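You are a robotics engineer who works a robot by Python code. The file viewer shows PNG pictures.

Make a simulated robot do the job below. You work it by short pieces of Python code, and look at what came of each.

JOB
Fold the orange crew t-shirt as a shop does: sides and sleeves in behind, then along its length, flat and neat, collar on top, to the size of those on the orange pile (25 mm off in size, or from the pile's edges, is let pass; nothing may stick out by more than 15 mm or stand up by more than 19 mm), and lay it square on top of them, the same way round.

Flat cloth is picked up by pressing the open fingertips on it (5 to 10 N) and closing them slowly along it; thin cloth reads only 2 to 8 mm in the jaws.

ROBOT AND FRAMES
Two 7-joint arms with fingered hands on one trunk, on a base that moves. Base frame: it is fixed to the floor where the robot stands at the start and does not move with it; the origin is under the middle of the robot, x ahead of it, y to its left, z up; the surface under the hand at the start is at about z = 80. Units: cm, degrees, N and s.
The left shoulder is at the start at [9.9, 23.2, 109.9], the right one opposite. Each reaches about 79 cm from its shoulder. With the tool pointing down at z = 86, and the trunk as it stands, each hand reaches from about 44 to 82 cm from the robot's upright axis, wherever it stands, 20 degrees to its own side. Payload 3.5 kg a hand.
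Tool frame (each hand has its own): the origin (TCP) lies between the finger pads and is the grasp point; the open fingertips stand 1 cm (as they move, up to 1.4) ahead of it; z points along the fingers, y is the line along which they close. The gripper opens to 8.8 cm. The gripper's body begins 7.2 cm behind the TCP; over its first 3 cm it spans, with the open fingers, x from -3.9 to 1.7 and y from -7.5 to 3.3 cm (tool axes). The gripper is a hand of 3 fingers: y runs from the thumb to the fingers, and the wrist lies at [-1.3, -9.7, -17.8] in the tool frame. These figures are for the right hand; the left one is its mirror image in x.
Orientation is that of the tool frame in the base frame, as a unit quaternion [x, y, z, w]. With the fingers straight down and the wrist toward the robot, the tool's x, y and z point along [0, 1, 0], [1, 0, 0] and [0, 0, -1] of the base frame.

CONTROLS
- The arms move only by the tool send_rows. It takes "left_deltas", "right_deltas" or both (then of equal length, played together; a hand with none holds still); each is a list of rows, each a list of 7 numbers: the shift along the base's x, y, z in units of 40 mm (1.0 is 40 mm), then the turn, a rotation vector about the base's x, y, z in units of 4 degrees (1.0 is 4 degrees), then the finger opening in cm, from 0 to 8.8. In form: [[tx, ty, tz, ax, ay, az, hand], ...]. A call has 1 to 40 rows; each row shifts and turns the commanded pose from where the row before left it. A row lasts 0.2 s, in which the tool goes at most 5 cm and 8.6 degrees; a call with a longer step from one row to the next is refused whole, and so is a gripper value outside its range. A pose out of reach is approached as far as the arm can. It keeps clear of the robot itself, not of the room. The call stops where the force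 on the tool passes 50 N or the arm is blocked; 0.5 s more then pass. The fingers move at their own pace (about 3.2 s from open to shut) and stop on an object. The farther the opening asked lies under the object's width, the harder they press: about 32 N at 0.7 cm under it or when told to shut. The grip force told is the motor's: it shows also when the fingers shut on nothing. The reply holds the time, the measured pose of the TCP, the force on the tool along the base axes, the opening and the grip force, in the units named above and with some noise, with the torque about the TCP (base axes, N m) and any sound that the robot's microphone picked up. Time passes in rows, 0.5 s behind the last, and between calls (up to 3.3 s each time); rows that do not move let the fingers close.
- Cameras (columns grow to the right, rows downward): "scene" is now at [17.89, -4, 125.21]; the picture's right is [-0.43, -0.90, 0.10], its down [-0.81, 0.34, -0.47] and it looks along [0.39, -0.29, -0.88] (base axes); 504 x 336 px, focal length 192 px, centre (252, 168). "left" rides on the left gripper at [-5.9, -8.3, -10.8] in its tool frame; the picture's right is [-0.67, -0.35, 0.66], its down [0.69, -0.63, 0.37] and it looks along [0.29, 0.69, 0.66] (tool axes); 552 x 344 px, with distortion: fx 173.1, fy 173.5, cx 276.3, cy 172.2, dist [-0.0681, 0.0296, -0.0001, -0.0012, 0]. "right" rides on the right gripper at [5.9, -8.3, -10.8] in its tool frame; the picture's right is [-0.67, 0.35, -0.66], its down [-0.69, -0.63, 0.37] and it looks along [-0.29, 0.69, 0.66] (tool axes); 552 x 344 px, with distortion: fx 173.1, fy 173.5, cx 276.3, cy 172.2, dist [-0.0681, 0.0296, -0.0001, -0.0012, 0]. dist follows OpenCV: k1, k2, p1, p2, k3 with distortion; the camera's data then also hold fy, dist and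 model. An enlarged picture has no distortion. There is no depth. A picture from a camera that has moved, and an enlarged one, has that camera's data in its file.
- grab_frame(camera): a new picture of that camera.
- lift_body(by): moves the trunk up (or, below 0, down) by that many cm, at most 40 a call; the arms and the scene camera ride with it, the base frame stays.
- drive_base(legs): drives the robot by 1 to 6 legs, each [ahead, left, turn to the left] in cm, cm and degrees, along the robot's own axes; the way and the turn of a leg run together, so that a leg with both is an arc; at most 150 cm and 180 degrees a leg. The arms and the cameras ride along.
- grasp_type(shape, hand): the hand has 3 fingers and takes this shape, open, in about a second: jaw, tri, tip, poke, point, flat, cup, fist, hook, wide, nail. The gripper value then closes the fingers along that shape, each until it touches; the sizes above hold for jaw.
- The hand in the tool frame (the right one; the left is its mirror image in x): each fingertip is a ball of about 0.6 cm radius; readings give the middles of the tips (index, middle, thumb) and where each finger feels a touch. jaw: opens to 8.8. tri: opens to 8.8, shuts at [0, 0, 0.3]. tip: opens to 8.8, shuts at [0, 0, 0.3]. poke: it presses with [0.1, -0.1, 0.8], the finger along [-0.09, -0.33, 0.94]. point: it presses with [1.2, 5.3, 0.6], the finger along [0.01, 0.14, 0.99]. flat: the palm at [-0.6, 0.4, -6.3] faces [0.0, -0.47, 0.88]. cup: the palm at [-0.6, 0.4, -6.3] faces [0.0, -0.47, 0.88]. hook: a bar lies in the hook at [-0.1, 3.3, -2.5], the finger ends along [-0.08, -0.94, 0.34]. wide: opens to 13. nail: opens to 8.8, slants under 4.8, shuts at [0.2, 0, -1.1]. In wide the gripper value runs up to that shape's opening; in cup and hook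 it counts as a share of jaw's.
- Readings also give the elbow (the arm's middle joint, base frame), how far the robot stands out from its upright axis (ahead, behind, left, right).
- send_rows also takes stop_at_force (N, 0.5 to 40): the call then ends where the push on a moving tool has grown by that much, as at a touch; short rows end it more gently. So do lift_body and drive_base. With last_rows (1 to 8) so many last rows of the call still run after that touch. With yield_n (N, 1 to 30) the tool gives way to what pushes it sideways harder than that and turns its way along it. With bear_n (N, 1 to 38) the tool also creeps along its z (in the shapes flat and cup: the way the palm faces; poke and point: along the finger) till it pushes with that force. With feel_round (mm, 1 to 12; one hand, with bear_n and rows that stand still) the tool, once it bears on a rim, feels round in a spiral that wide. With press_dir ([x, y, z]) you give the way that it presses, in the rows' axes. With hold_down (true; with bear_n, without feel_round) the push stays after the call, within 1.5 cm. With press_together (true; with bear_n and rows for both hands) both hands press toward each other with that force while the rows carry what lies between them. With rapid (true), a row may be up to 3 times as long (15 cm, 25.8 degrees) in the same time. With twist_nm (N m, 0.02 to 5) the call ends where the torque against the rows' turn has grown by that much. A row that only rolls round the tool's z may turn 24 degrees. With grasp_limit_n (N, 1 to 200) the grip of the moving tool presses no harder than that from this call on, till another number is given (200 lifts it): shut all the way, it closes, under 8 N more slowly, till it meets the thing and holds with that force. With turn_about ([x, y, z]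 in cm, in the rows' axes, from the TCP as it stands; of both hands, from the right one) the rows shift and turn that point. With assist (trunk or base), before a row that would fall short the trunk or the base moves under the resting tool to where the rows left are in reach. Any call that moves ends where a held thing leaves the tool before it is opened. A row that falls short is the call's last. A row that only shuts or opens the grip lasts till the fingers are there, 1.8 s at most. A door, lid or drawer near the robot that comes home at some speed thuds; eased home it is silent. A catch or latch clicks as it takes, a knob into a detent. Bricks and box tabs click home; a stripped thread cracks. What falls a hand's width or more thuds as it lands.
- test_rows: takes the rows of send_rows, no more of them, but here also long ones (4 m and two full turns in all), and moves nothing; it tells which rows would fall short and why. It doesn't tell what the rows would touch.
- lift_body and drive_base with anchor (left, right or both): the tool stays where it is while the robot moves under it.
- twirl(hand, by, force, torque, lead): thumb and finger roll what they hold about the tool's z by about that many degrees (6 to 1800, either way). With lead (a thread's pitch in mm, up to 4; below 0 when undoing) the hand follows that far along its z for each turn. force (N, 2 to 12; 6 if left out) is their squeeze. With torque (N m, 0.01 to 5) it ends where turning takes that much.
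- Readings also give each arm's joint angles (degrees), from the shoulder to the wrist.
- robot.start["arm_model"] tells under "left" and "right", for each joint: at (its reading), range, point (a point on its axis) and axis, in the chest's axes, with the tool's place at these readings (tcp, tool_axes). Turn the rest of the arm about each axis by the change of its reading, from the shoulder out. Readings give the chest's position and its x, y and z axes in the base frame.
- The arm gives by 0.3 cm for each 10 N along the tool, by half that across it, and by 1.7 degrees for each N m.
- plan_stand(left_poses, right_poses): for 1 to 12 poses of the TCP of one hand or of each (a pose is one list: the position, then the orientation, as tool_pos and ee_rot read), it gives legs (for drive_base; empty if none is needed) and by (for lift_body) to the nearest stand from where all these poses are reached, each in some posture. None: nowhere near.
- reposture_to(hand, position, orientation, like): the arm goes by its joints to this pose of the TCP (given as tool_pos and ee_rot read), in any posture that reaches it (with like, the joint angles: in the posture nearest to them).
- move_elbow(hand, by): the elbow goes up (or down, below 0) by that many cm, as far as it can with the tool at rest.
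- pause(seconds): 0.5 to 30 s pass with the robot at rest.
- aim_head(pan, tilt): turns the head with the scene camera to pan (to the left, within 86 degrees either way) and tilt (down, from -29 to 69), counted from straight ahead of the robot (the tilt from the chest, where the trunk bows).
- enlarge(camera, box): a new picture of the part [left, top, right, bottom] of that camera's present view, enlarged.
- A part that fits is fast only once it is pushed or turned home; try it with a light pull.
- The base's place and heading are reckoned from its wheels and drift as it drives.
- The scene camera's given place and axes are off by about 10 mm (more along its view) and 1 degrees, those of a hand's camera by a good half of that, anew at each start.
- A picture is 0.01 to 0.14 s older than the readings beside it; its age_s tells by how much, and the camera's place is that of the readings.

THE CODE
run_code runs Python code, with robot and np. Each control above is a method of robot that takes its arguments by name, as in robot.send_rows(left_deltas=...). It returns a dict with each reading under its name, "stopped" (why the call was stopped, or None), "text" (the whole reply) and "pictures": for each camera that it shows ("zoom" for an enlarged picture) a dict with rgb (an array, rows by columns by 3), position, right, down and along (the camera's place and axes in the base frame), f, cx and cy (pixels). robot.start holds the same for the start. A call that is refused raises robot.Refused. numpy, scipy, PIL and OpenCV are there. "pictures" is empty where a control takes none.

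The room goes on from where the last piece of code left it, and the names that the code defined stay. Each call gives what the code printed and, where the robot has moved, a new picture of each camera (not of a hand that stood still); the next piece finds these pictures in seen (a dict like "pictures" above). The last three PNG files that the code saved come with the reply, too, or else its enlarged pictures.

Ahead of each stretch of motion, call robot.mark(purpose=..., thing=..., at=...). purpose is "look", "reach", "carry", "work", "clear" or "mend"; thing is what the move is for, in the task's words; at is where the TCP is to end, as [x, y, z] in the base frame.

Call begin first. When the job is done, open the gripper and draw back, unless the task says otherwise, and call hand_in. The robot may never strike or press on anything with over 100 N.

Request:
begin()

```text
The code runs in /workdir/runs/start0.
t: 0.0
left_tool_pos: [46.56, 3.94, 105.17]
left_ee_rot: [0.708, 0.706, 0.001, -0.001]
left_force: [0.0, 0.0, 0.0]
left_moment: [0.0, 0.0, 0.0]
left_opening: 8.77
left_gripper_force: 0.2
left_shape: jaw
left_fingertips: [[-0.46, 4.9, 0.23], [0.9, 5.01, 0.29], [0.02, -5.01, 0.05]]
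left_joint angles: [118.0, 52.9, -70.6, 119.3, 115.5, -113.4, 129.5]
left_elbow: [35.6, 34.0, 121.6]
right_tool_pos: [44.14, -32.54, 107.0]
right_ee_rot: [0.708, 0.706, 0.0, -0.003]
right_force: [0.0, 0.0, 0.0]
right_moment: [0.0, 0.0, 0.0]
right_opening: 8.77
right_gripper_force: 0.0
right_shape: jaw
right_fingertips: [[0.48, 4.99, 0.17], [-0.9, 5.02, 0.34], [0.06, -4.99, 0.08]]
right_joint angles: [93.5, 111.0, -54.6, 128.5, 119.1, -86.1, 72.3]
right_elbow: [12.5, -51.8, 119.3]
trunk travel left (down, up): [-16.4, 29.0]
robot x, y, heading: [-0.04, 0.12, -0.1]
stands out: [53.0, 23.0, 40.0, 59.0]
chest position: [4.01, -0.11, 108.3]
chest axes: [[0.9747, 0.0002, -0.2235], [0.0, 1.0, 0.0011], [0.2235, -0.001, 0.9747]]
head pan, tilt: [-26.5, 50.0]
at 0 s; pictures: scene, right, left
```

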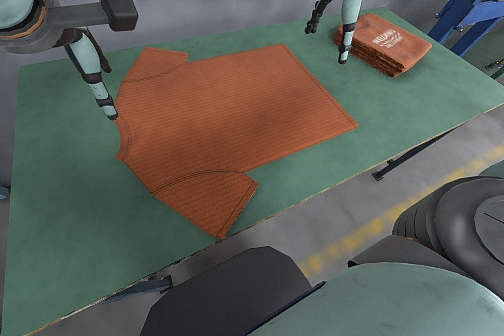

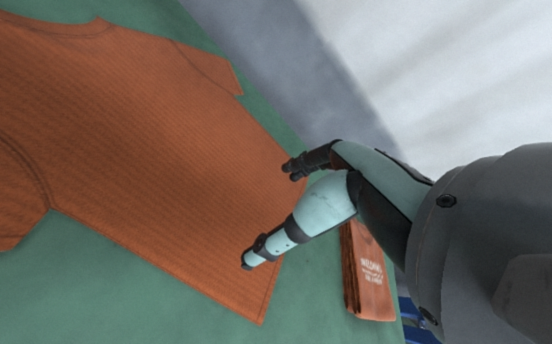

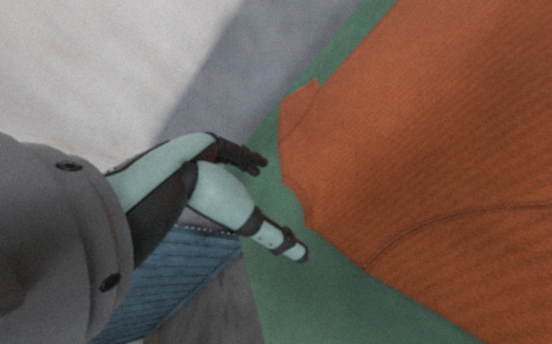

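```python
import numpy as np, cv2, json
from PIL import Image
st=robot.start
print(st.keys())
for k,p in st['pictures'].items():
    print(k,{a:(b if a!='rgb' else b.shape) for a,b in p.items()})
print(json.dumps(st['arm_model'],default=str))
z1=robot.enlarge(camera='scene',box=[320,0,460,94])
z2=robot.enlarge(camera='scene',box=[90,20,390,250])
z3=robot.enlarge(camera='right',box=[300,200,460,335])
for z in (z1,z2,z3):
    p=z['pictures']['zoom']; print({a:(b if a!='rgb' else b.shape) for a,b in p.items()})
```

```text
dict_keys(['stopped', 'text', 't', 'left_tool_pos', 'left_ee_rot', 'left_force', 'left_moment', 'left_opening', 'left_gripper_force', 'left_shape', 'left_fingertips', 'left_joint angles', 'left_elbow', 'right_tool_pos', 'right_ee_rot', 'right_force', 'right_moment', 'right_opening', 'right_gripper_force', 'right_shape', 'right_fingertips', 'right_joint angles', 'right_elbow', 'trunk travel left (down, up)', 'robot x, y, heading', 'stands out', 'chest position', 'chest axes', 'head pan, tilt', 'pictures', 'arm_model'])
scene {'position': array([ 17.89,  -4.  , 125.21]), 'right': array([-0.4346, -0.8952,  0.0987]), 'down': array([-0.812 ,  0.342 , -0.4729]), 'along': array([ 0.3896, -0.2856, -0.8756]), 'f': 191.9, 'cx': 252.0, 'cy': 168.0, 'age_s': 0.027, 'rgb': (336, 504, 3)}
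right {'position': array([ 36.  , -26.58, 117.85]), 'right': array([ 0.3496, -0.6717,  0.6531]), 'down': array([-0.6318, -0.6838, -0.3651]), 'along': array([ 0.6919, -0.285 , -0.6635]), 'f': 173.1, 'cx': 276.3, 'cy': 172.2, 'fy': 173.5, 'dist': array([-0.0681,  0.0296, -0.0001, -0.0012,  0.    ]), 'model': 'radial', 'age_s': 0.046, 'rgb': (344, 552, 3)}
left {'position': array([ 38.25,  -1.96, 116.  ]), 'right': array([-0.3502, -0.6692, -0.6554]), 'down': array([-0.6287,  0.6866, -0.3652]), 'along': array([ 0.6943,  0.2841, -0.6612]), 'f': 173.1, 'cx': 276.3, 'cy': 172.2, 'fy': 173.5, 'dist': array([-0.0681,  0.0296, -0.0001, -0.0012,  0.    ]), 'model': 'radial', 'age_s': 0.037, 'rgb': (344, 552, 3)}
{"left": {"at": [118.04, 52.93, -70.59, 119.27, 115.49, -113.4, 129.49], "range": [[-66.0, 170.0], [-23.0, 147.0], [-147.0, 147.0], [2.0, 144.0], [-164.0, 164.0], [-164.0, 164.0], [-172.0, 172.0]], "point": [[3.63, 17.41, 0.04], [5.38, 23.29, 2.84], [11.83, 27.32, 7.71], [27.85, 34.13, 19.95], [29.54, 24.86, 21.75], [28.32, 5.45, 21.77], [32.54, 5.45, 18.23]], "axis": [[0.0007, -0.9556, -0.2945], [-0.473, -0.2598, 0.8419], [-0.7147, -0.4456, -0.5391], [0.6173, -0.0396, -0.7857], [0.0627, 0.998, -0.001], [-0.8117, 0.552, -0.1912], [-0.7667, 0.0012, 0.642]], "slides": [false, false, false, false, false, false, false], "tcp": [41.78, 4.17, 6.63], "tool_axes": [[0.0015, 1.0, 0.0], [0.9742, -0.0015, 0.2259], [0.2259, -0.0003, -0.9742]]}, "right": {"at": [93.52, 110.99, -54.6, 128.46, 119.07, -86.12, 72.27], "range": [[-66.0, 170.0], [-23.0, 147.0], [-147.0, 147.0], [2.0, 144.0], [-164.0, 164.0], [-164.0, 164.0], [-172.0, 172.0]], "point": [[3.62, -17.19, 0.08], [5.6, -23.3, 2.11], [4.99, -31.92, 4.75], [5.81, -51.64, 12.68], [12.98, -47.17, 17.22], [25.58, -33.59, 23.11], [29.78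, -33.59, 19.57]], "axis": [[-0.0012, -0.955, 0.2965], [0.0644, -0.296, -0.953], [-0.0673, -0.9541, 0.2917], [-0.6292, 0.2675, 0.7297], [0.6482, 0.6987, 0.3028], [0.9135, -0.2653, 0.3085], [0.765, 0.0001, -0.644]], "slides": [false, false, false, false, false, false, false], "tcp": [38.99, -32.31, 7.94], "tool_axes": [[0.0013, 1.0, 0.0016], [0.9747, -0.0016, 0.2234], [0.2234, 0.0013, -0.9747]]}}
{'position': array([ 17.89,  -4.  , 125.21]), 'right': array([-0.4346, -0.8952,  0.0987]), 'down': array([-0.812 ,  0.342 , -0.4729]), 'along': array([ 0.3896, -0.2856, -0.8756]), 'f': 686.0, 'cx': -241.3, 'cy': 600.5, 'age_s': 0.027, 'rgb': (336, 504, 3)}
{'position': array([ 17.89,  -4.  , 125.21]), 'right': array([-0.4346, -0.8952,  0.0987]), 'down': array([-0.812 ,  0.342 , -0.4729]), 'along': array([ 0.3896, -0.2856, -0.8756]), 'f': 280.4, 'cx': 269.5, 'cy': 216.2, 'age_s': 0.027, 'rgb': (336, 504, 3)}
{'position': array([ 36.  , -26.58, 117.85]), 'right': array([ 0.3496, -0.6717,  0.6531]), 'down': array([-0.6318, -0.6838, -0.3651]), 'along': array([ 0.6919, -0.285 , -0.6635]), 'f': 424.7, 'cx': 11.3, 'cy': -68.5, 'age_s': 0.046, 'rgb': (347, 552, 3)}
at 0 s; pictures: 002_zoom.png, 003_zoom.png, 004_zoom.png
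```

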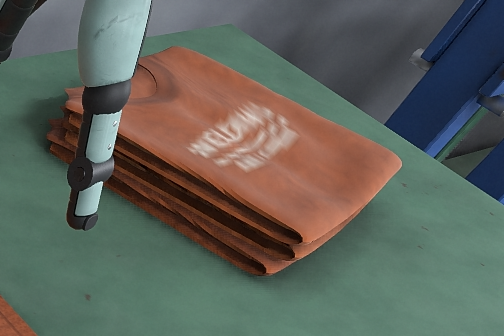

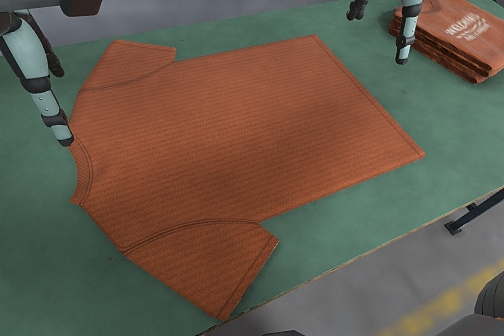

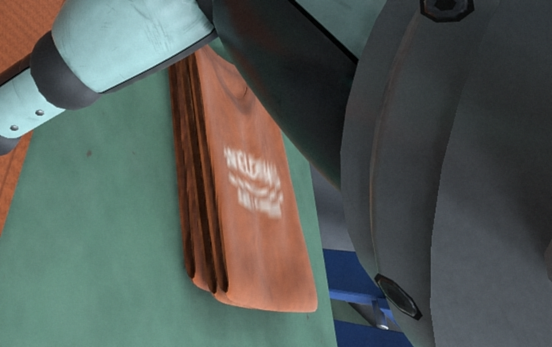

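```python
def proj(p,P):
    P=np.asarray(P,float); d=P-p['position']
    x=d@p['right']; y=d@p['down']; z=d@p['along']
    zz=np.where(z>1e-3,z,np.nan); a=x/zz; b=y/zz
    if 'dist' in p and p.get('dist') is not None:
        k1,k2,p1,p2,k3=p['dist']; r2=a*a+b*b
        s=1+k1*r2+k2*r2**2+k3*r2**3
        a,b=a*s+2*p1*a*b+p2*(r2+2*a*a), b*s+p1*(r2+2*b*b)+2*p2*a*b
    return np.stack([p['f']*a+p['cx'],p.get('fy',p['f'])*b+p['cy']],-1)
def ray(p,uv):
    a=(uv[0]-p['cx'])/p['f']; b=(uv[1]-p['cy'])/p.get('fy',p['f'])
    if 'dist' in p and p.get('dist') is not None:
        K=np.array([[p['f'],0,p['cx']],[0,p.get('fy',p['f']),p['cy']],[0,0,1]])
        q=cv2.undistortPointsIter(np.array([[uv]],float),K,np.array(p['dist'],float),None,None,(3,50,1e-9))[0,0]; a,b=q
    d=a*p['right']+b*p['down']+p['along']; return d/np.linalg.norm(d)
def onz(p,uv,z=80.):
    d=ray(p,uv); t=(z-p['position'][2])/d[2]; return p['position']+t*d
def tri(obs):
    A=np.zeros((3,3));b=np.zeros(3)
    for p,uv in obs:
        d=ray(p,uv);M=np.eye(3)-np.outer(d,d);A+=M;b+=M@p['position']
    X=np.linalg.solve(A,b)
    return X,[round(float(np.linalg.norm(np.cross(X-p['position'],ray(p,uv)))),2) for p,uv in obs]
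def top(ps,xr=(20,100),yr=(-95,35),z=80.,s=8,name=None,grid=10):
    if isinstance(ps,dict): ps=[ps]
    H=int((xr[1]-xr[0])*s);W=int((yr[1]-yr[0])*s)
    X=xr[1]-(np.arange(H)+.5)/s;Y=yr[1]-(np.arange(W)+.5)/s
    P=np.stack([*np.meshgrid(X,Y,indexing='ij'),np.full((H,W),z)],-1)
    out=np.zeros((H,W,3),np.uint8)
    for p in ps:
        uv=np.nan_to_num(proj(p,P),nan=-99).astype(np.float32)-0.5
        im=cv2.remap(np.ascontiguousarray(p['rgb']),uv[...,0],uv[...,1],cv2.INTER_CUBIC)
        h,w=p['rgb'].shape[:2]
        m=(uv[...,0]>1)&(uv[...,0]<w-2)&(uv[...,1]>1)&(uv[...,1]<h-2)
        out[m]=im[m]
    raw=out.copy()
    if grid:
        ov=out.copy()
        for x in range(int(np.ceil(xr[0]/grid))*grid,int(xr[1])+1,grid):
            r=int((xr[1]-x)*s);cv2.line(ov,(0,r),(W,r),(255,255,255),1);cv2.putText(out,str(x),(2,r-2),0,.4,(255,255,0),1);cv2.putText(ov,str(x),(2,r-2),0,.4,(255,255,0),1)
        for y in range(int(np.ceil(yr[0]/grid))*grid,int(yr[1])+1,grid):
            c=int((yr[1]-y)*s);cv2.line(ov,(c,0),(c,H),(255,255,255),1);cv2.putText(out,str(y),(c+2,12),0,.4,(255,255,0),1);cv2.putText(ov,str(y),(c+2,12),0,.4,(255,255,0),1)
        out=cv2.addWeighted(out,.7,ov,.3,0)
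    if name: Image.fromarray(out).save(name)
    return raw
P0=st['pictures']
top([P0['scene'],z2['pictures']['zoom'],z1['pictures']['zoom']],name='t_scene.png')
top(P0['right'],name='t_right.png')
top(P0['left'],name='t_left.png')
```

```text
at 0 s; pictures: t_scene.png, t_right.png, t_left.png
```

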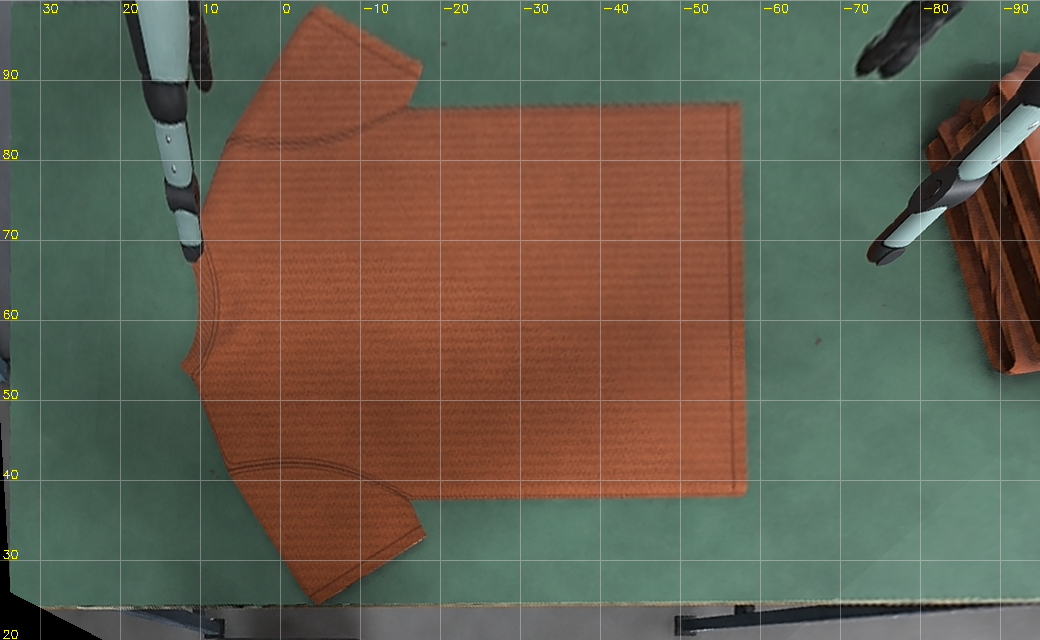

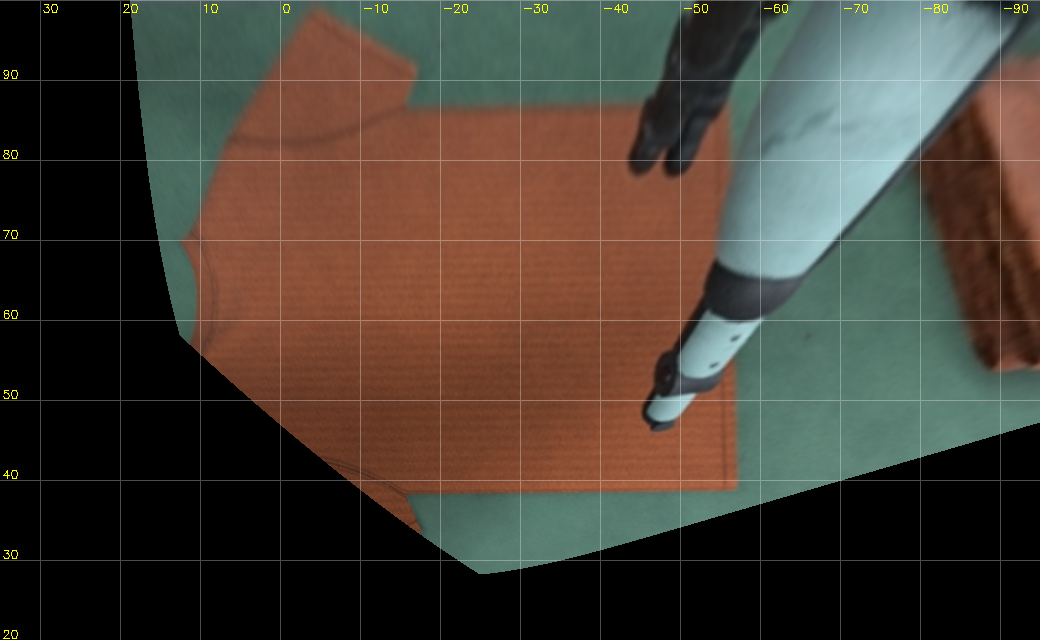

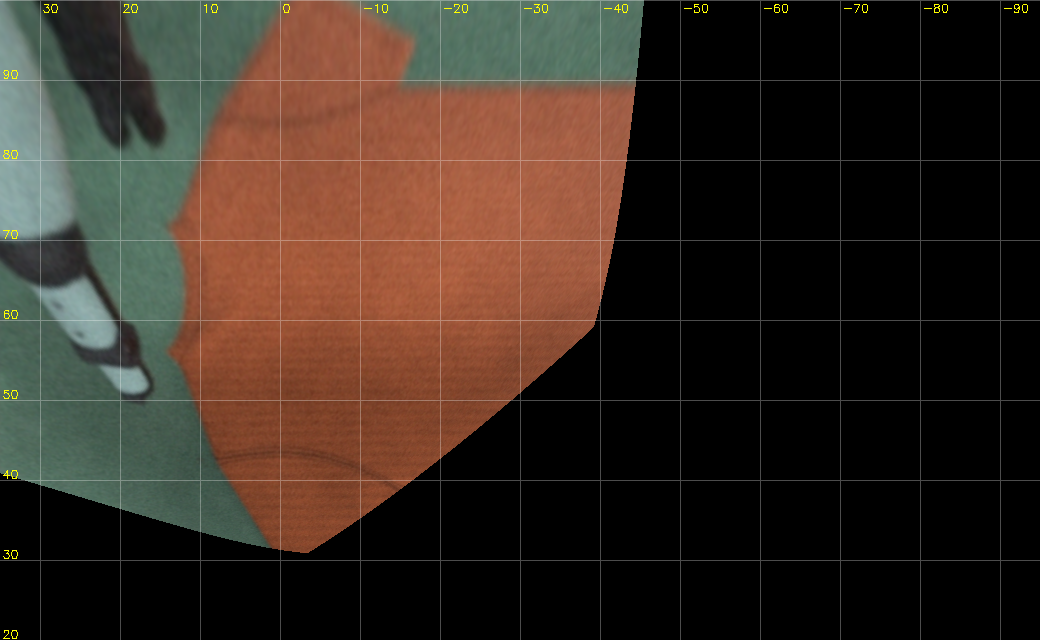

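```python
def zoom(cam,box):
    return robot.enlarge(camera=cam,box=[int(b) for b in box])['pictures']['zoom']
def show(p,name,scale=2,grid=50,marks=None):
    im=cv2.resize(np.ascontiguousarray(p['rgb']),None,fx=scale,fy=scale,interpolation=cv2.INTER_CUBIC)
    h,w=p['rgb'].shape[:2]
    if grid:
        for x in range(0,w,grid):
            cv2.line(im,(x*scale,0),(x*scale,8),(255,255,0),1);cv2.putText(im,str(x),(x*scale+2,20),0,.4,(255,255,0),1)
            for y in range(0,h,grid): cv2.circle(im,(x*scale,y*scale),1,(255,255,0),-1)
        for y in range(0,h,grid):
            cv2.line(im,(0,y*scale),(8,y*scale),(255,255,0),1);cv2.putText(im,str(y),(10,y*scale+4),0,.4,(255,255,0),1)
    if marks is not None:
        for m in marks:
            if np.all(np.isfinite(m)): cv2.drawMarker(im,(int(m[0]*scale),int(m[1]*scale)),(0,255,255),cv2.MARKER_CROSS,10,1)
    Image.fromarray(im).save(name)
zp=zoom('scene',[325,5,440,82]); zr=zoom('right',[320,210,420,330])
show(zp,'a.png');show(zr,'b.png')
top([P0['scene'],zp],xr=(45,105),yr=(-125,-60),z=86,s=12,name='c.png')
print(zr['rgb'].shape)
```

```text
(347, 552, 3)
at 0 s; pictures: a.png, b.png, c.png
```

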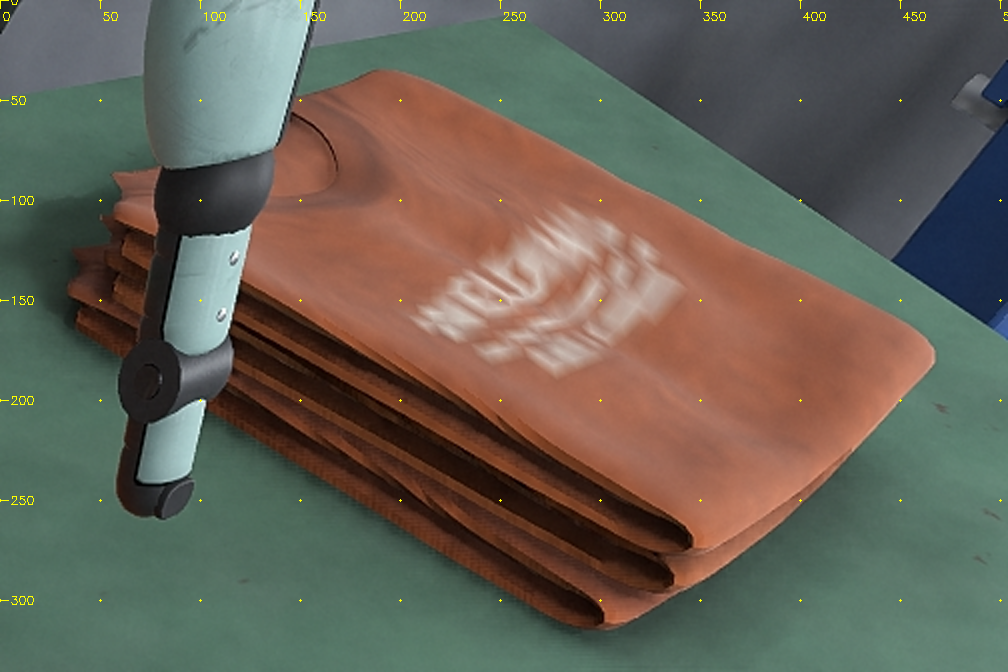

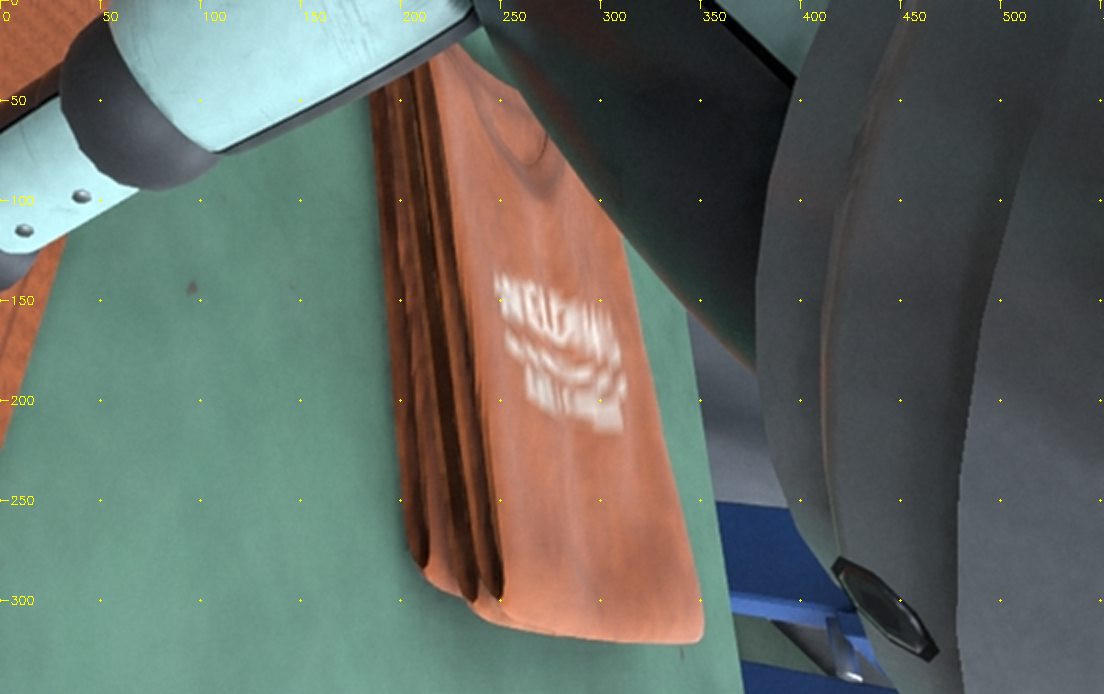

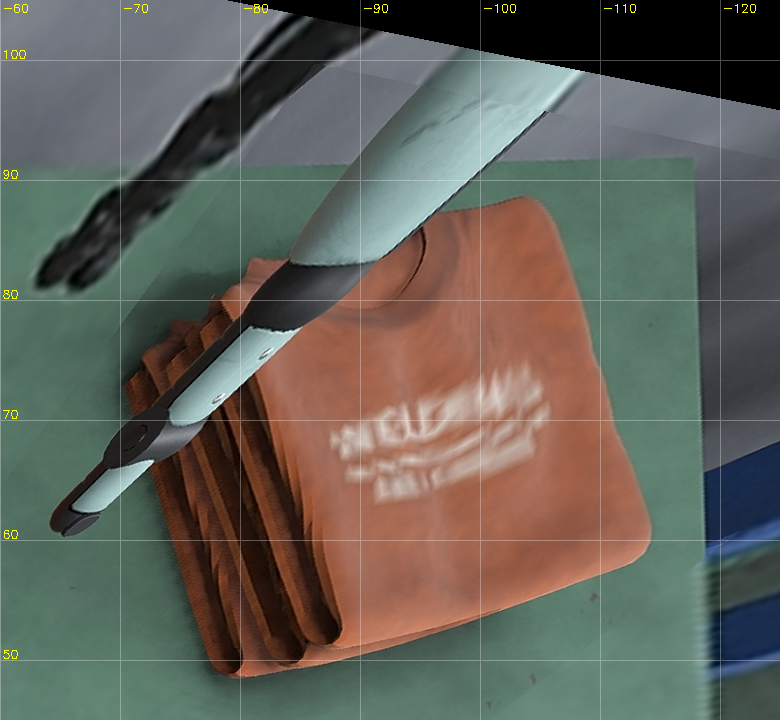

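```python
def tiles(cam,base,xr,yr,z=80.,nx=3,ny=3):
    # enlarged pictures covering the region
    h,w=base['rgb'].shape[:2]
    X,Y=np.meshgrid(np.linspace(*xr,40),np.linspace(*yr,40))
    uv=proj(base,np.stack([X,Y,np.full_like(X,z)],-1)).reshape(-1,2)
    uv=uv[np.isfinite(uv).all(1)]
    uv=uv[(uv[:,0]>0)&(uv[:,0]<w)&(uv[:,1]>0)&(uv[:,1]<h)]
    l,t=uv.min(0);r,b=uv.max(0)
    out=[base]
    for i in range(nx):
        for j in range(ny):
            box=[max(0,l+(r-l)*i/nx-4),max(0,t+(b-t)*j/ny-4),min(w,l+(r-l)*(i+1)/nx+4),min(h,t+(b-t)*(j+1)/ny+4)]
            out.append(zoom(cam,box))
    return out
T0={c:tiles(c,P0[c],(22,104),(-70,18),nx=3,ny=3) for c in ('scene','right','left')}
R0={c:top(T0[c],xr=(20,106),yr=(-72,20),s=12,name=f'h_{c}.png',grid=5) for c in T0}
```

```text
at 0 s; pictures: h_scene.png, h_right.png, h_left.png
```

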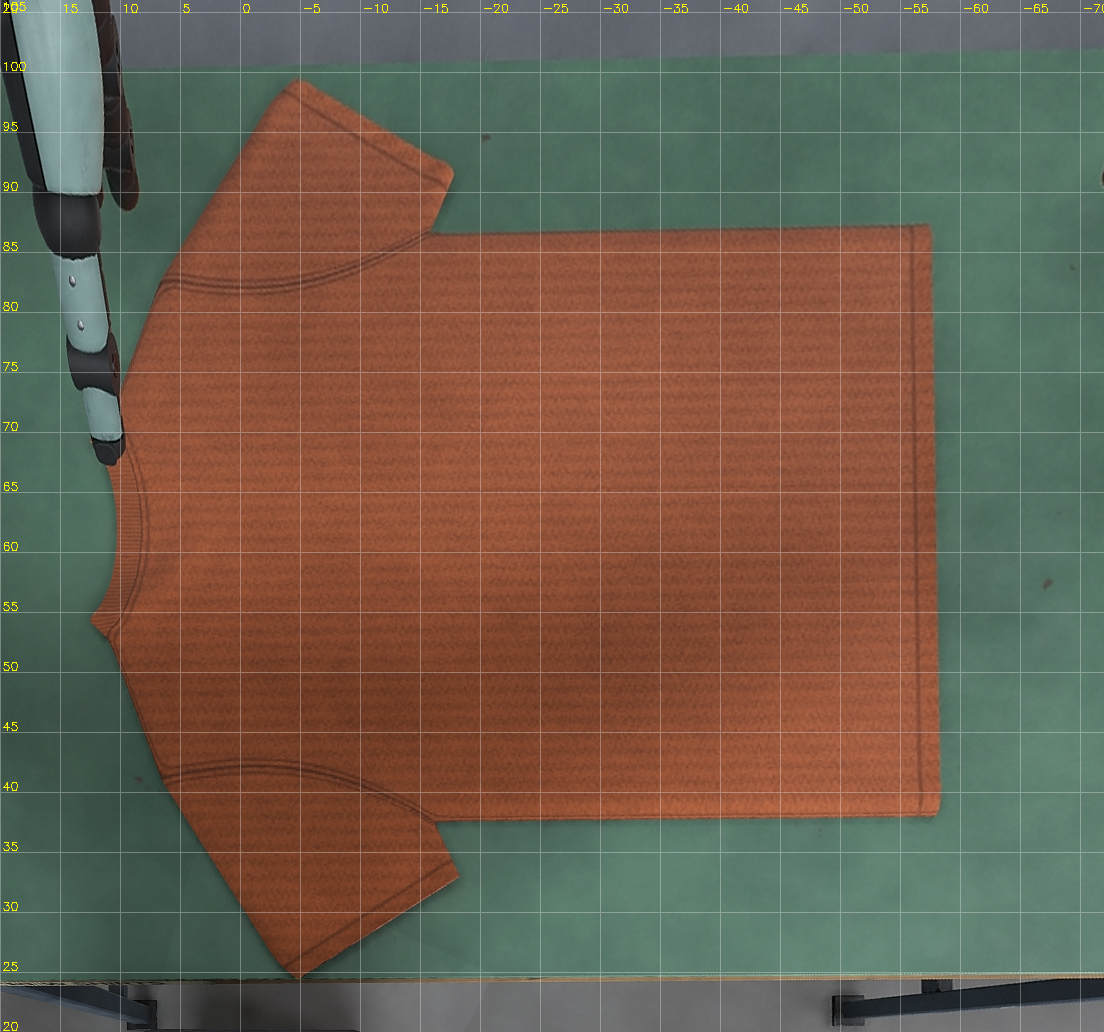

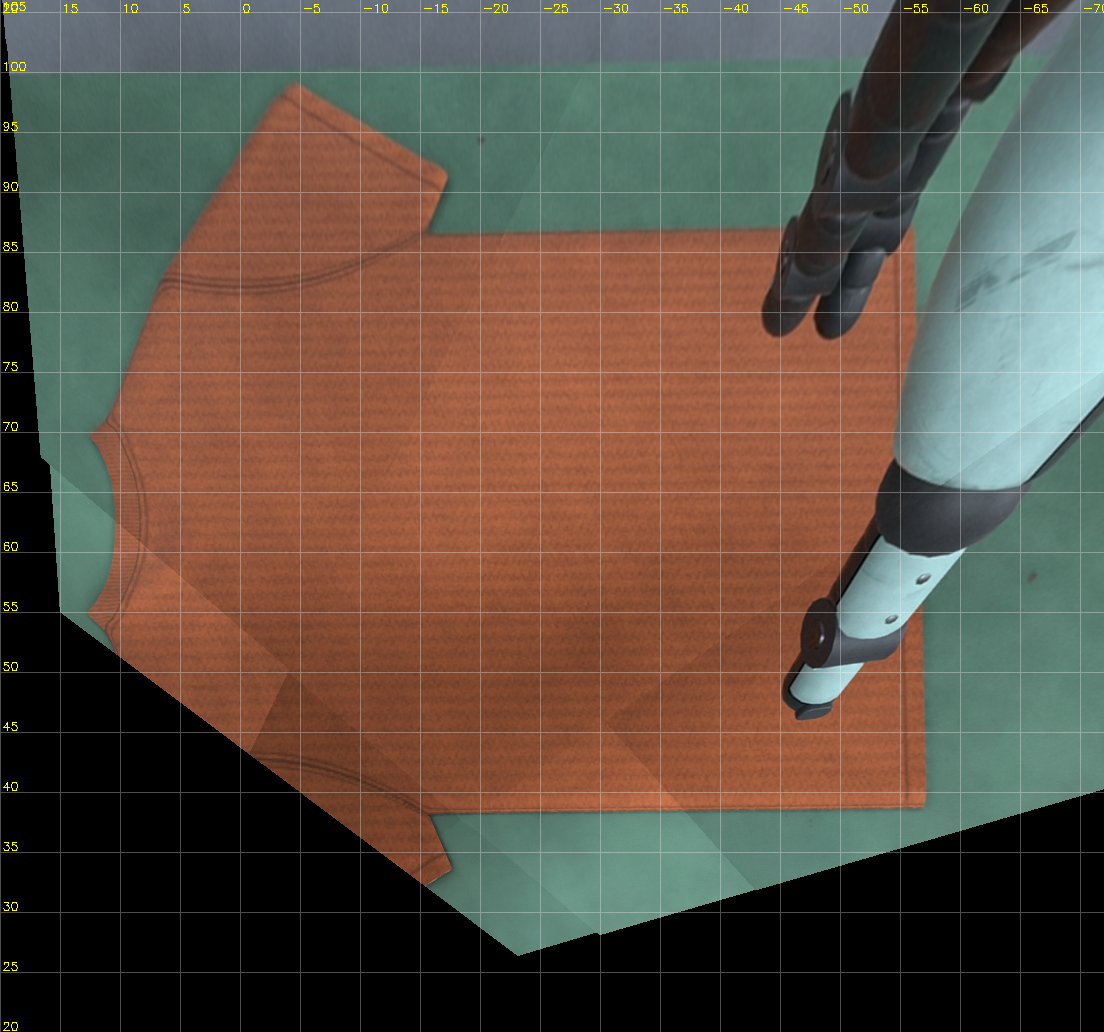

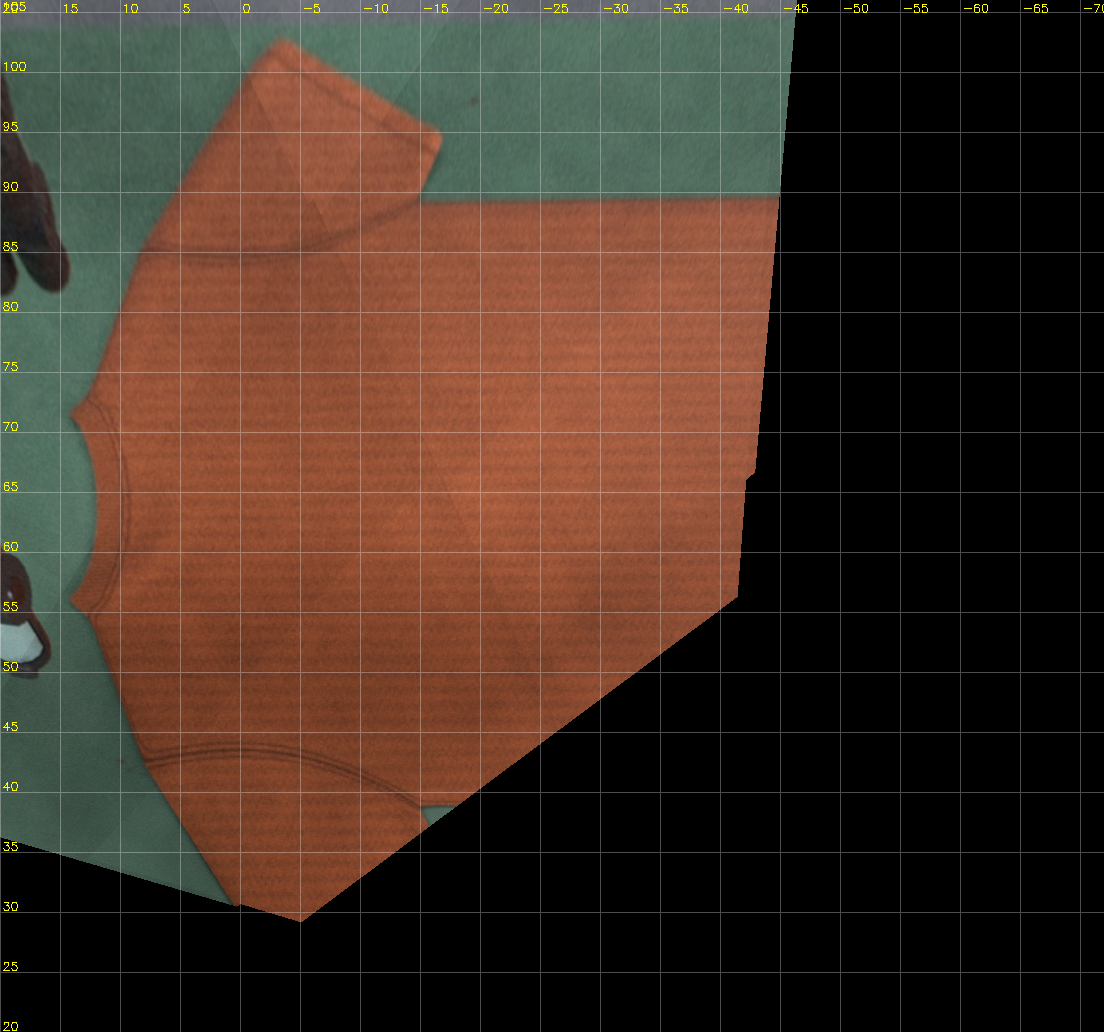

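```python
from scipy.spatial.transform import Rotation as Rot
def tips(r,h):
    R=Rot.from_quat(r[h+'_ee_rot']).as_matrix()
    return np.array(r[h+'_tool_pos'])+np.array(r[h+'_fingertips'])@R.T
def tipzoom(cam,base,pts,half=16):
    uv=proj(base,pts); c=uv.mean(0)
    h,w=base['rgb'].shape[:2]
    box=[max(0,c[0]-half*1.5),max(0,c[1]-half),min(w,c[0]+half*1.5),min(h,c[1]+half)]
    z=zoom(cam,box); return z
TL=tips(st,'left');TR=tips(st,'right')
spec=[('scene',TL[2:]),('scene',TL[:2]),('scene',TR[2:]),('scene',TR[:2]),('right',TR[2:]),('right',TR[:2]),('left',TL[2:]),('left',TL[:2])]
TZ=[];ims=[]
for c,pts in spec:
    z=tipzoom(c,P0[c],pts,half=20);TZ.append(z)
    im=np.ascontiguousarray(z['rgb'][:336,:504]).copy()
    im=cv2.convertScaleAbs(im,alpha=1.5)
    for q in pts:
        m=proj(z,q); rad=z['f']*0.6/np.dot(q-z['position'],z['along'])
        cv2.circle(im,(int(m[0]),int(m[1])),int(rad),(255,255,0),1); print(c,m.round(1),round(rad,1))
    ims.append(im)
Image.fromarray(np.vstack([np.hstack(ims[0:2]),np.hstack(ims[2:4])])).save('a.png')
Image.fromarray(np.vstack([np.hstack(ims[4:6]),np.hstack(ims[6:8])])).save('b.png')
```

```text
scene [253.6 171. ] 39.4
scene [296.9 167.1] 33.7
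scene [211.1 180.9] 34.1
scene [256.3 170.4] 29.8
scene [230.9 169. ] 26.6
scene [277.1 168.8] 26.2
right [283.  175.4] 76.5
right [245.8 132.8] 49.9
right [309.5 214.1] 48.5
left [278.7 172.2] 75.8
left [316.5 139.1] 49.9
left [244.9 211.7] 48.5
at 0 s; pictures: a.png, b.png
```

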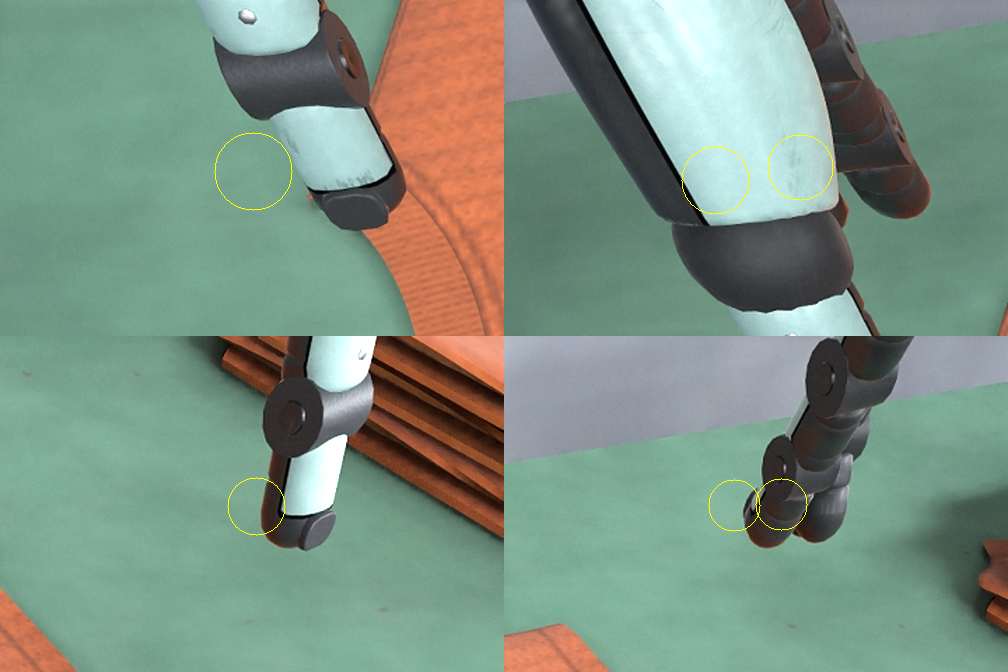

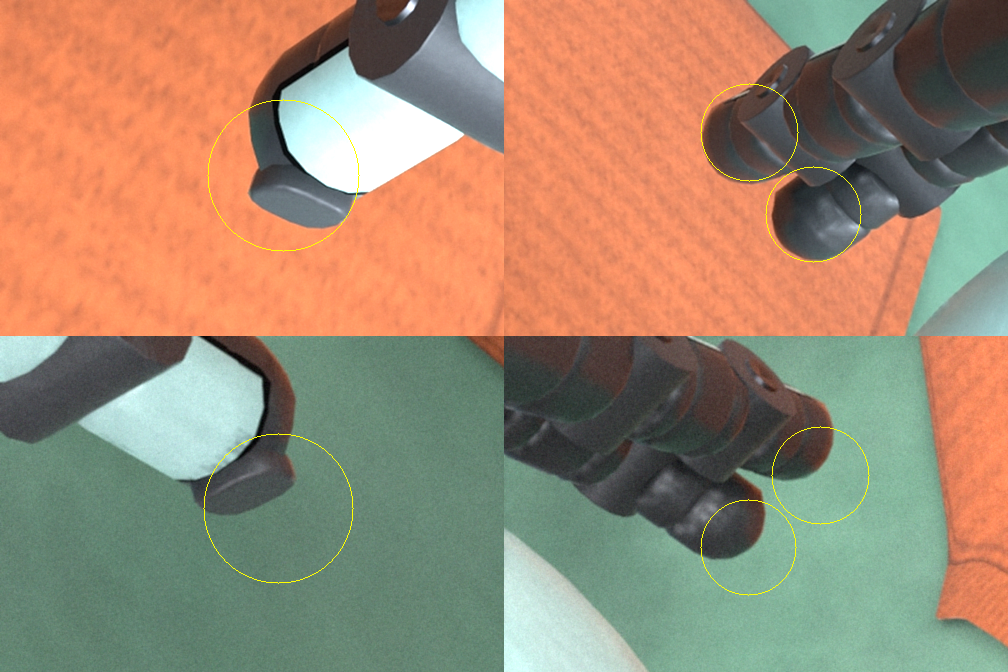

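```python
from scipy.optimize import least_squares
def tv(px,xr=(20,106),yr=(-72,20),s=12,z=80.): return np.array([xr[1]-px[1]/s,yr[1]-px[0]/s,z])
F={'A':dict(scene=(299,79),right=(296,83),left=(281,37)),'B':dict(scene=(454,172),right=(448,175),left=(442,137)),
'C':dict(scene=(432,234),right=(427,234),left=(420,202)),'D':dict(scene=(931,225),right=(914,228)),'E':dict(scene=(940,815),right=(926,807)),
'F':dict(scene=(436,822),right=(430,814),left=(422,807)),'G':dict(scene=(459,877),right=(452,869)),'H':dict(scene=(90,620),right=(88,611),left=(69,600)),
'I':dict(right=(89,437),left=(69,413)),'s1':dict(scene=(486,137),right=(481,140),left=(474,101)),'s2':dict(scene=(1048,583),right=(1032,576)),'s3':dict(scene=(138,779),left=(122,762)),
'J':dict(scene=(160,283),right=(161,282),left=(141,249)),'K':dict(scene=(163,778),left=(145,765)),'L':dict(scene=(298,978))}
def camdir(p,d): return np.array([d@p['right'],d@p['down'],d@p['along']])
OBS=[]
for k,v in F.items():
    for c,px in v.items():
        d=tv(px)-P0[c]['position'];OBS.append((k,c,camdir(P0[c],d/np.linalg.norm(d))))
TIP=[(0,TL[2],(367,188),.2),(1,TL[0],(389,182),.1),(2,TR[2],(290,183),.2),(3,TR[0],(264,186),.1),(3,TR[1],(318,181),.1),
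(4,TR[2],(315,135),.3),(5,TR[0],(243,140),.08),(5,TR[1],(314,216),.08),(6,TL[2],(232,85),.3),(7,TL[0],(288,101),.08),(7,TL[1],(218,179),.08)]
cams=['scene','right','left'];keys=list(F)
def corr(p,c6):
    M=np.stack([p['right'],p['down'],p['along']],1); q=dict(p)
    U,_,Vt=np.linalg.svd(M);M=U@Vt
    M2=M@Rot.from_rotvec(np.radians(c6[3:])).as_matrix()
    q['position']=p['position']+M@c6[:3];q['right'],q['down'],q['along']=M2.T
    return q
def res(x):
    C={c:corr(P0[c],x[6*i:6*i+6]) for i,c in enumerate(cams)};zt=x[18];r=[]
    for k,c,d in OBS:
        j=keys.index(k);X=np.array([x[19+2*j],x[20+2*j],zt+(0 if k[0]=='s' else .25)])
        e=camdir(C[c],X-C[c]['position']);e/=np.linalg.norm(e)
        r+=list((e-d)/0.002)
    for i,X,uv,sg in TIP:
        c=spec[i][0];d=camdir(TZ[i],ray(TZ[i],uv));e=camdir(C[c],X-C[c]['position'])
        r+=list(np.cross(e,d)/sg)
    for i,c in enumerate(cams):
        s=1 if c=='scene' else .6
        r+=list(x[6*i:6*i+3]/(np.array([.8,.8,1.2])*s))+list(x[6*i+3:6*i+6]/(.8*s))
    r.append((zt-80)/1.0)
    return np.array(r)
x0=np.r_[np.zeros(18),80,np.concatenate([tv(list(F[k].values())[0])[:2] for k in keys])]
so=least_squares(res,x0);x=so.x
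CAL={c:x[6*i:6*i+6] for i,c in enumerate(cams)}
print({c:v.round(2) for c,v in CAL.items()},'zt',x[18],'cost',so.cost)
cov=np.linalg.inv(so.jac.T@so.jac);print('sd',np.sqrt(np.diag(cov))[18:25].round(2))
FP={k:x[19+2*j:21+2*j] for j,k in enumerate(keys)}
for k in keys: print(k,FP[k].round(1))
print(np.abs(so.fun).round(1))
def cc(p,c): return corr(p,CAL[c])
zpc=cc(zp,'scene');zrc=cc(zr,'right')
for n,a,b in [('nearleft top',(346,271),(251,299)),('nearright top',(466,180),(350,318)),('mid nl',(336,291),(237,299)),('bot nl',(302,309),(213,282)),('logo tl',(208,160),(248,138)),('logo br',(342,143),(310,214)),('logo bl',(278,187),(264,200)),('collar',(165,91),(268,81))]:
    X,e=tri([(zpc,a),(zrc,b)]);print(n,X.round(1),e)
```

```text
{'scene': array([-0.74,  0.12, -0.66,  0.01, -0.47,  0.04]), 'right': array([-0.15,  0.08, -0.93,  0.48,  0.28,  0.31]), 'left': array([ 0.22,  0.33, -0.27, -0.39,  0.39,  0.14])} zt 79.67881552272696 cost 11.946659622377432
sd [0.35 0.76 0.26 0.66 0.21 0.6  0.19]
A [101.   -3.4]
B [ 92.9 -16.6]
C [ 87.7 -14.8]
D [ 88.  -56.5]
E [ 38.4 -57.1]
F [ 37.9 -15.2]
G [ 33.2 -17.1]
H [55.1 14.1]
I [70.3 14.1]
s1 [ 96.2 -19.4]
s2 [ 58.2 -66.5]
s3 [41.7  9.9]
J [83.7  8.2]
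K [41.5  7.9]
L [24.7 -3.6]
[0.2 0.  0.1 0.1 0.  0.1 0.1 0.2 0.1 0.1 0.1 0.1 0.1 0.1 0.1 0.  0.1 0.
 0.3 0.1 0.  0.2 0.1 0.  0.2 0.  0.1 0.1 0.2 0.1 0.1 0.  0.1 0.5 0.3 0.4
 0.4 0.1 0.1 0.1 0.1 0.  0.1 0.4 0.1 0.2 0.1 0.4 0.2 0.3 0.  0.2 0.1 0.2
 0.2 0.5 0.2 0.6 0.2 0.8 0.1 0.5 0.1 0.7 0.3 0.5 0.2 0.8 0.  0.  0.1 0.
 0.1 0.  0.1 0.1 0.2 0.1 0.5 0.1 0.2 0.1 0.2 0.2 0.7 0.5 0.5 0.5 0.5 0.1
 0.6 0.5 0.2 0.2 0.4 0.2 0.  0.6 0.1 0.1 1.1 0.1 0.1 0.6 0.4 0.  0.  0.
 0.5 0.8 0.2 0.5 0.2 0.5 0.3 0.3 0.  0.8 1.  0.5 0.  0.6 0.5 0.3 0.1 0.
 0.1 0.5 0.  0.3 1.1 0.1 0.4 0.1 0.  0.3 0.1 0.  0.6 0.1 0.1 0.9 0.1 0.5
 0.  0.6 0.1 0.3 0.2 1.3 1.  0.6 0.7 0.5 0.7 0.4 0.8 0.8 0.3 0.3]
nearleft top [ 53.1 -89.4  84.7] [0.01, 0.01]
nearright top [  60.9 -117.1   83.8] [0.06, 0.06]
mid nl [ 53.3 -91.   82.2] [0.03, 0.03]
bot nl [ 54.  -89.3  80.3] [0.05, 0.05]
logo tl [ 71.4 -90.   84.3] [0.07, 0.07]
logo br [  69.6 -107.2   84.2] [0.12, 0.12]
logo bl [ 64.1 -91.1  85.6] [0.01, 0.01]
collar [  94.5 -111.    77. ] [0.01, 0.01]
at 0 s; pictures: none, as the robot has not moved
```

```python
top([cc(P0['scene'],'scene'),zpc],xr=(45,100),yr=(-125,-70),z=84.7,s=14,name='a.png',grid=5)
top([cc(P0['right'],'right'),zrc],xr=(45,100),yr=(-125,-70),z=84.7,s=14,name='b.png',grid=5)
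top([cc(P0['scene'],'scene'),zpc],xr=(45,100),yr=(-125,-70),z=80.2,s=14,name='c.png',grid=5)
```

```text
at 0 s; pictures: a.png, b.png, c.png
```

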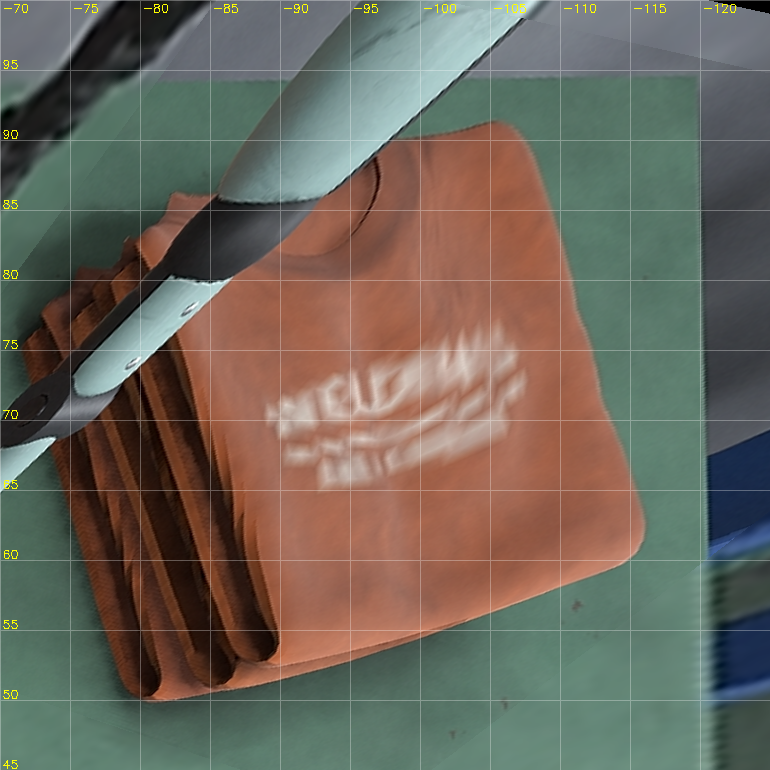

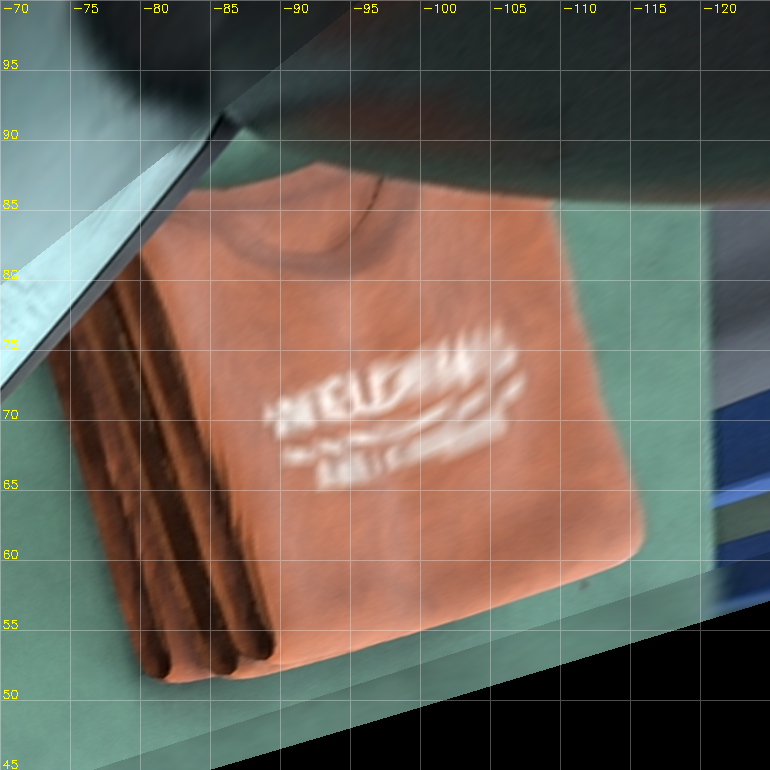

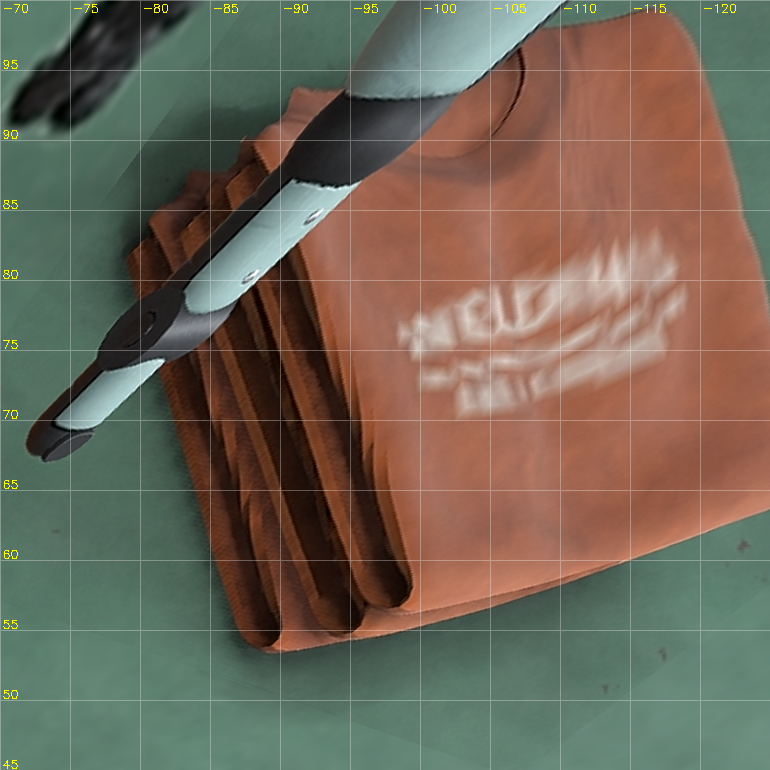

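```python
def Q(yaw=0,pitch=0,roll=0):
    # fingers down, wrist to the robot; pitch>0: fingers point ahead; yaw about z
    R0=np.array([[0,1,0],[1,0,0],[0,0,-1.]]).T
    return Rot.from_euler('z',yaw,degrees=True)*Rot.from_euler('y',-pitch,degrees=True)*Rot.from_euler('x',roll,degrees=True)*Rot.from_matrix(R0)
def pose(p,R): return [float(v) for v in p]+[float(v) for v in R.as_quat()]
def ps(L=None,R=None):
    k={}
    if L: k['left_poses']=L
    if R: k['right_poses']=R
    r=robot.plan_stand(**k); return r if not isinstance(r,dict) else r.get('text',r)
print('near',ps([pose([29,-10,80.5],Q(0)),pose([48,-10,98],Q(0)),pose([67,-10,82],Q(0))],[pose([39,-53,80.5],Q(0)),pose([48,-53,90],Q(0)),pose([58,-53,82],Q(0))]))
print('far',ps([pose([96,-10,80.5],Q(0)),pose([77,-10,98],Q(10)),pose([58,-10,82],Q(0,30))],[pose([87,-53,80.5],Q(0)),pose([77,-53,90],Q(0)),pose([68,-53,82],Q(0,30))]))
print('far tilt',ps([pose([96,-10,80.5],Q(0,20))],[pose([87,-53,80.5],Q(0))]))
print('far L',ps([pose([96,-10,80.5],Q(0,0))]))
print('far L92',ps([pose([92,-15,80.5],Q(-30,0))]))
print('pile',ps([pose([84,-84,86],Q(17))],[pose([90,-104,86],Q(17))]))
print([m for m in dir(robot) if not m.startswith('_')])
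```

```text
near legs: [[0.0, -7.5, 0.0], [0.0, 0.0, -15.0]]
by: 0.0
far legs: None
by: None
far tilt legs: None
by: None
far L legs: [[7.5, -7.5, 0.0], [0.0, 0.0, -60.0]]
by: 0.0
far L92 legs: [[7.5, -7.5, 0.0], [0.0, 0.0, -60.0]]
by: 0.0
pile legs: None
by: None
['Refused', 'start']
at 0 s; pictures: scene
```

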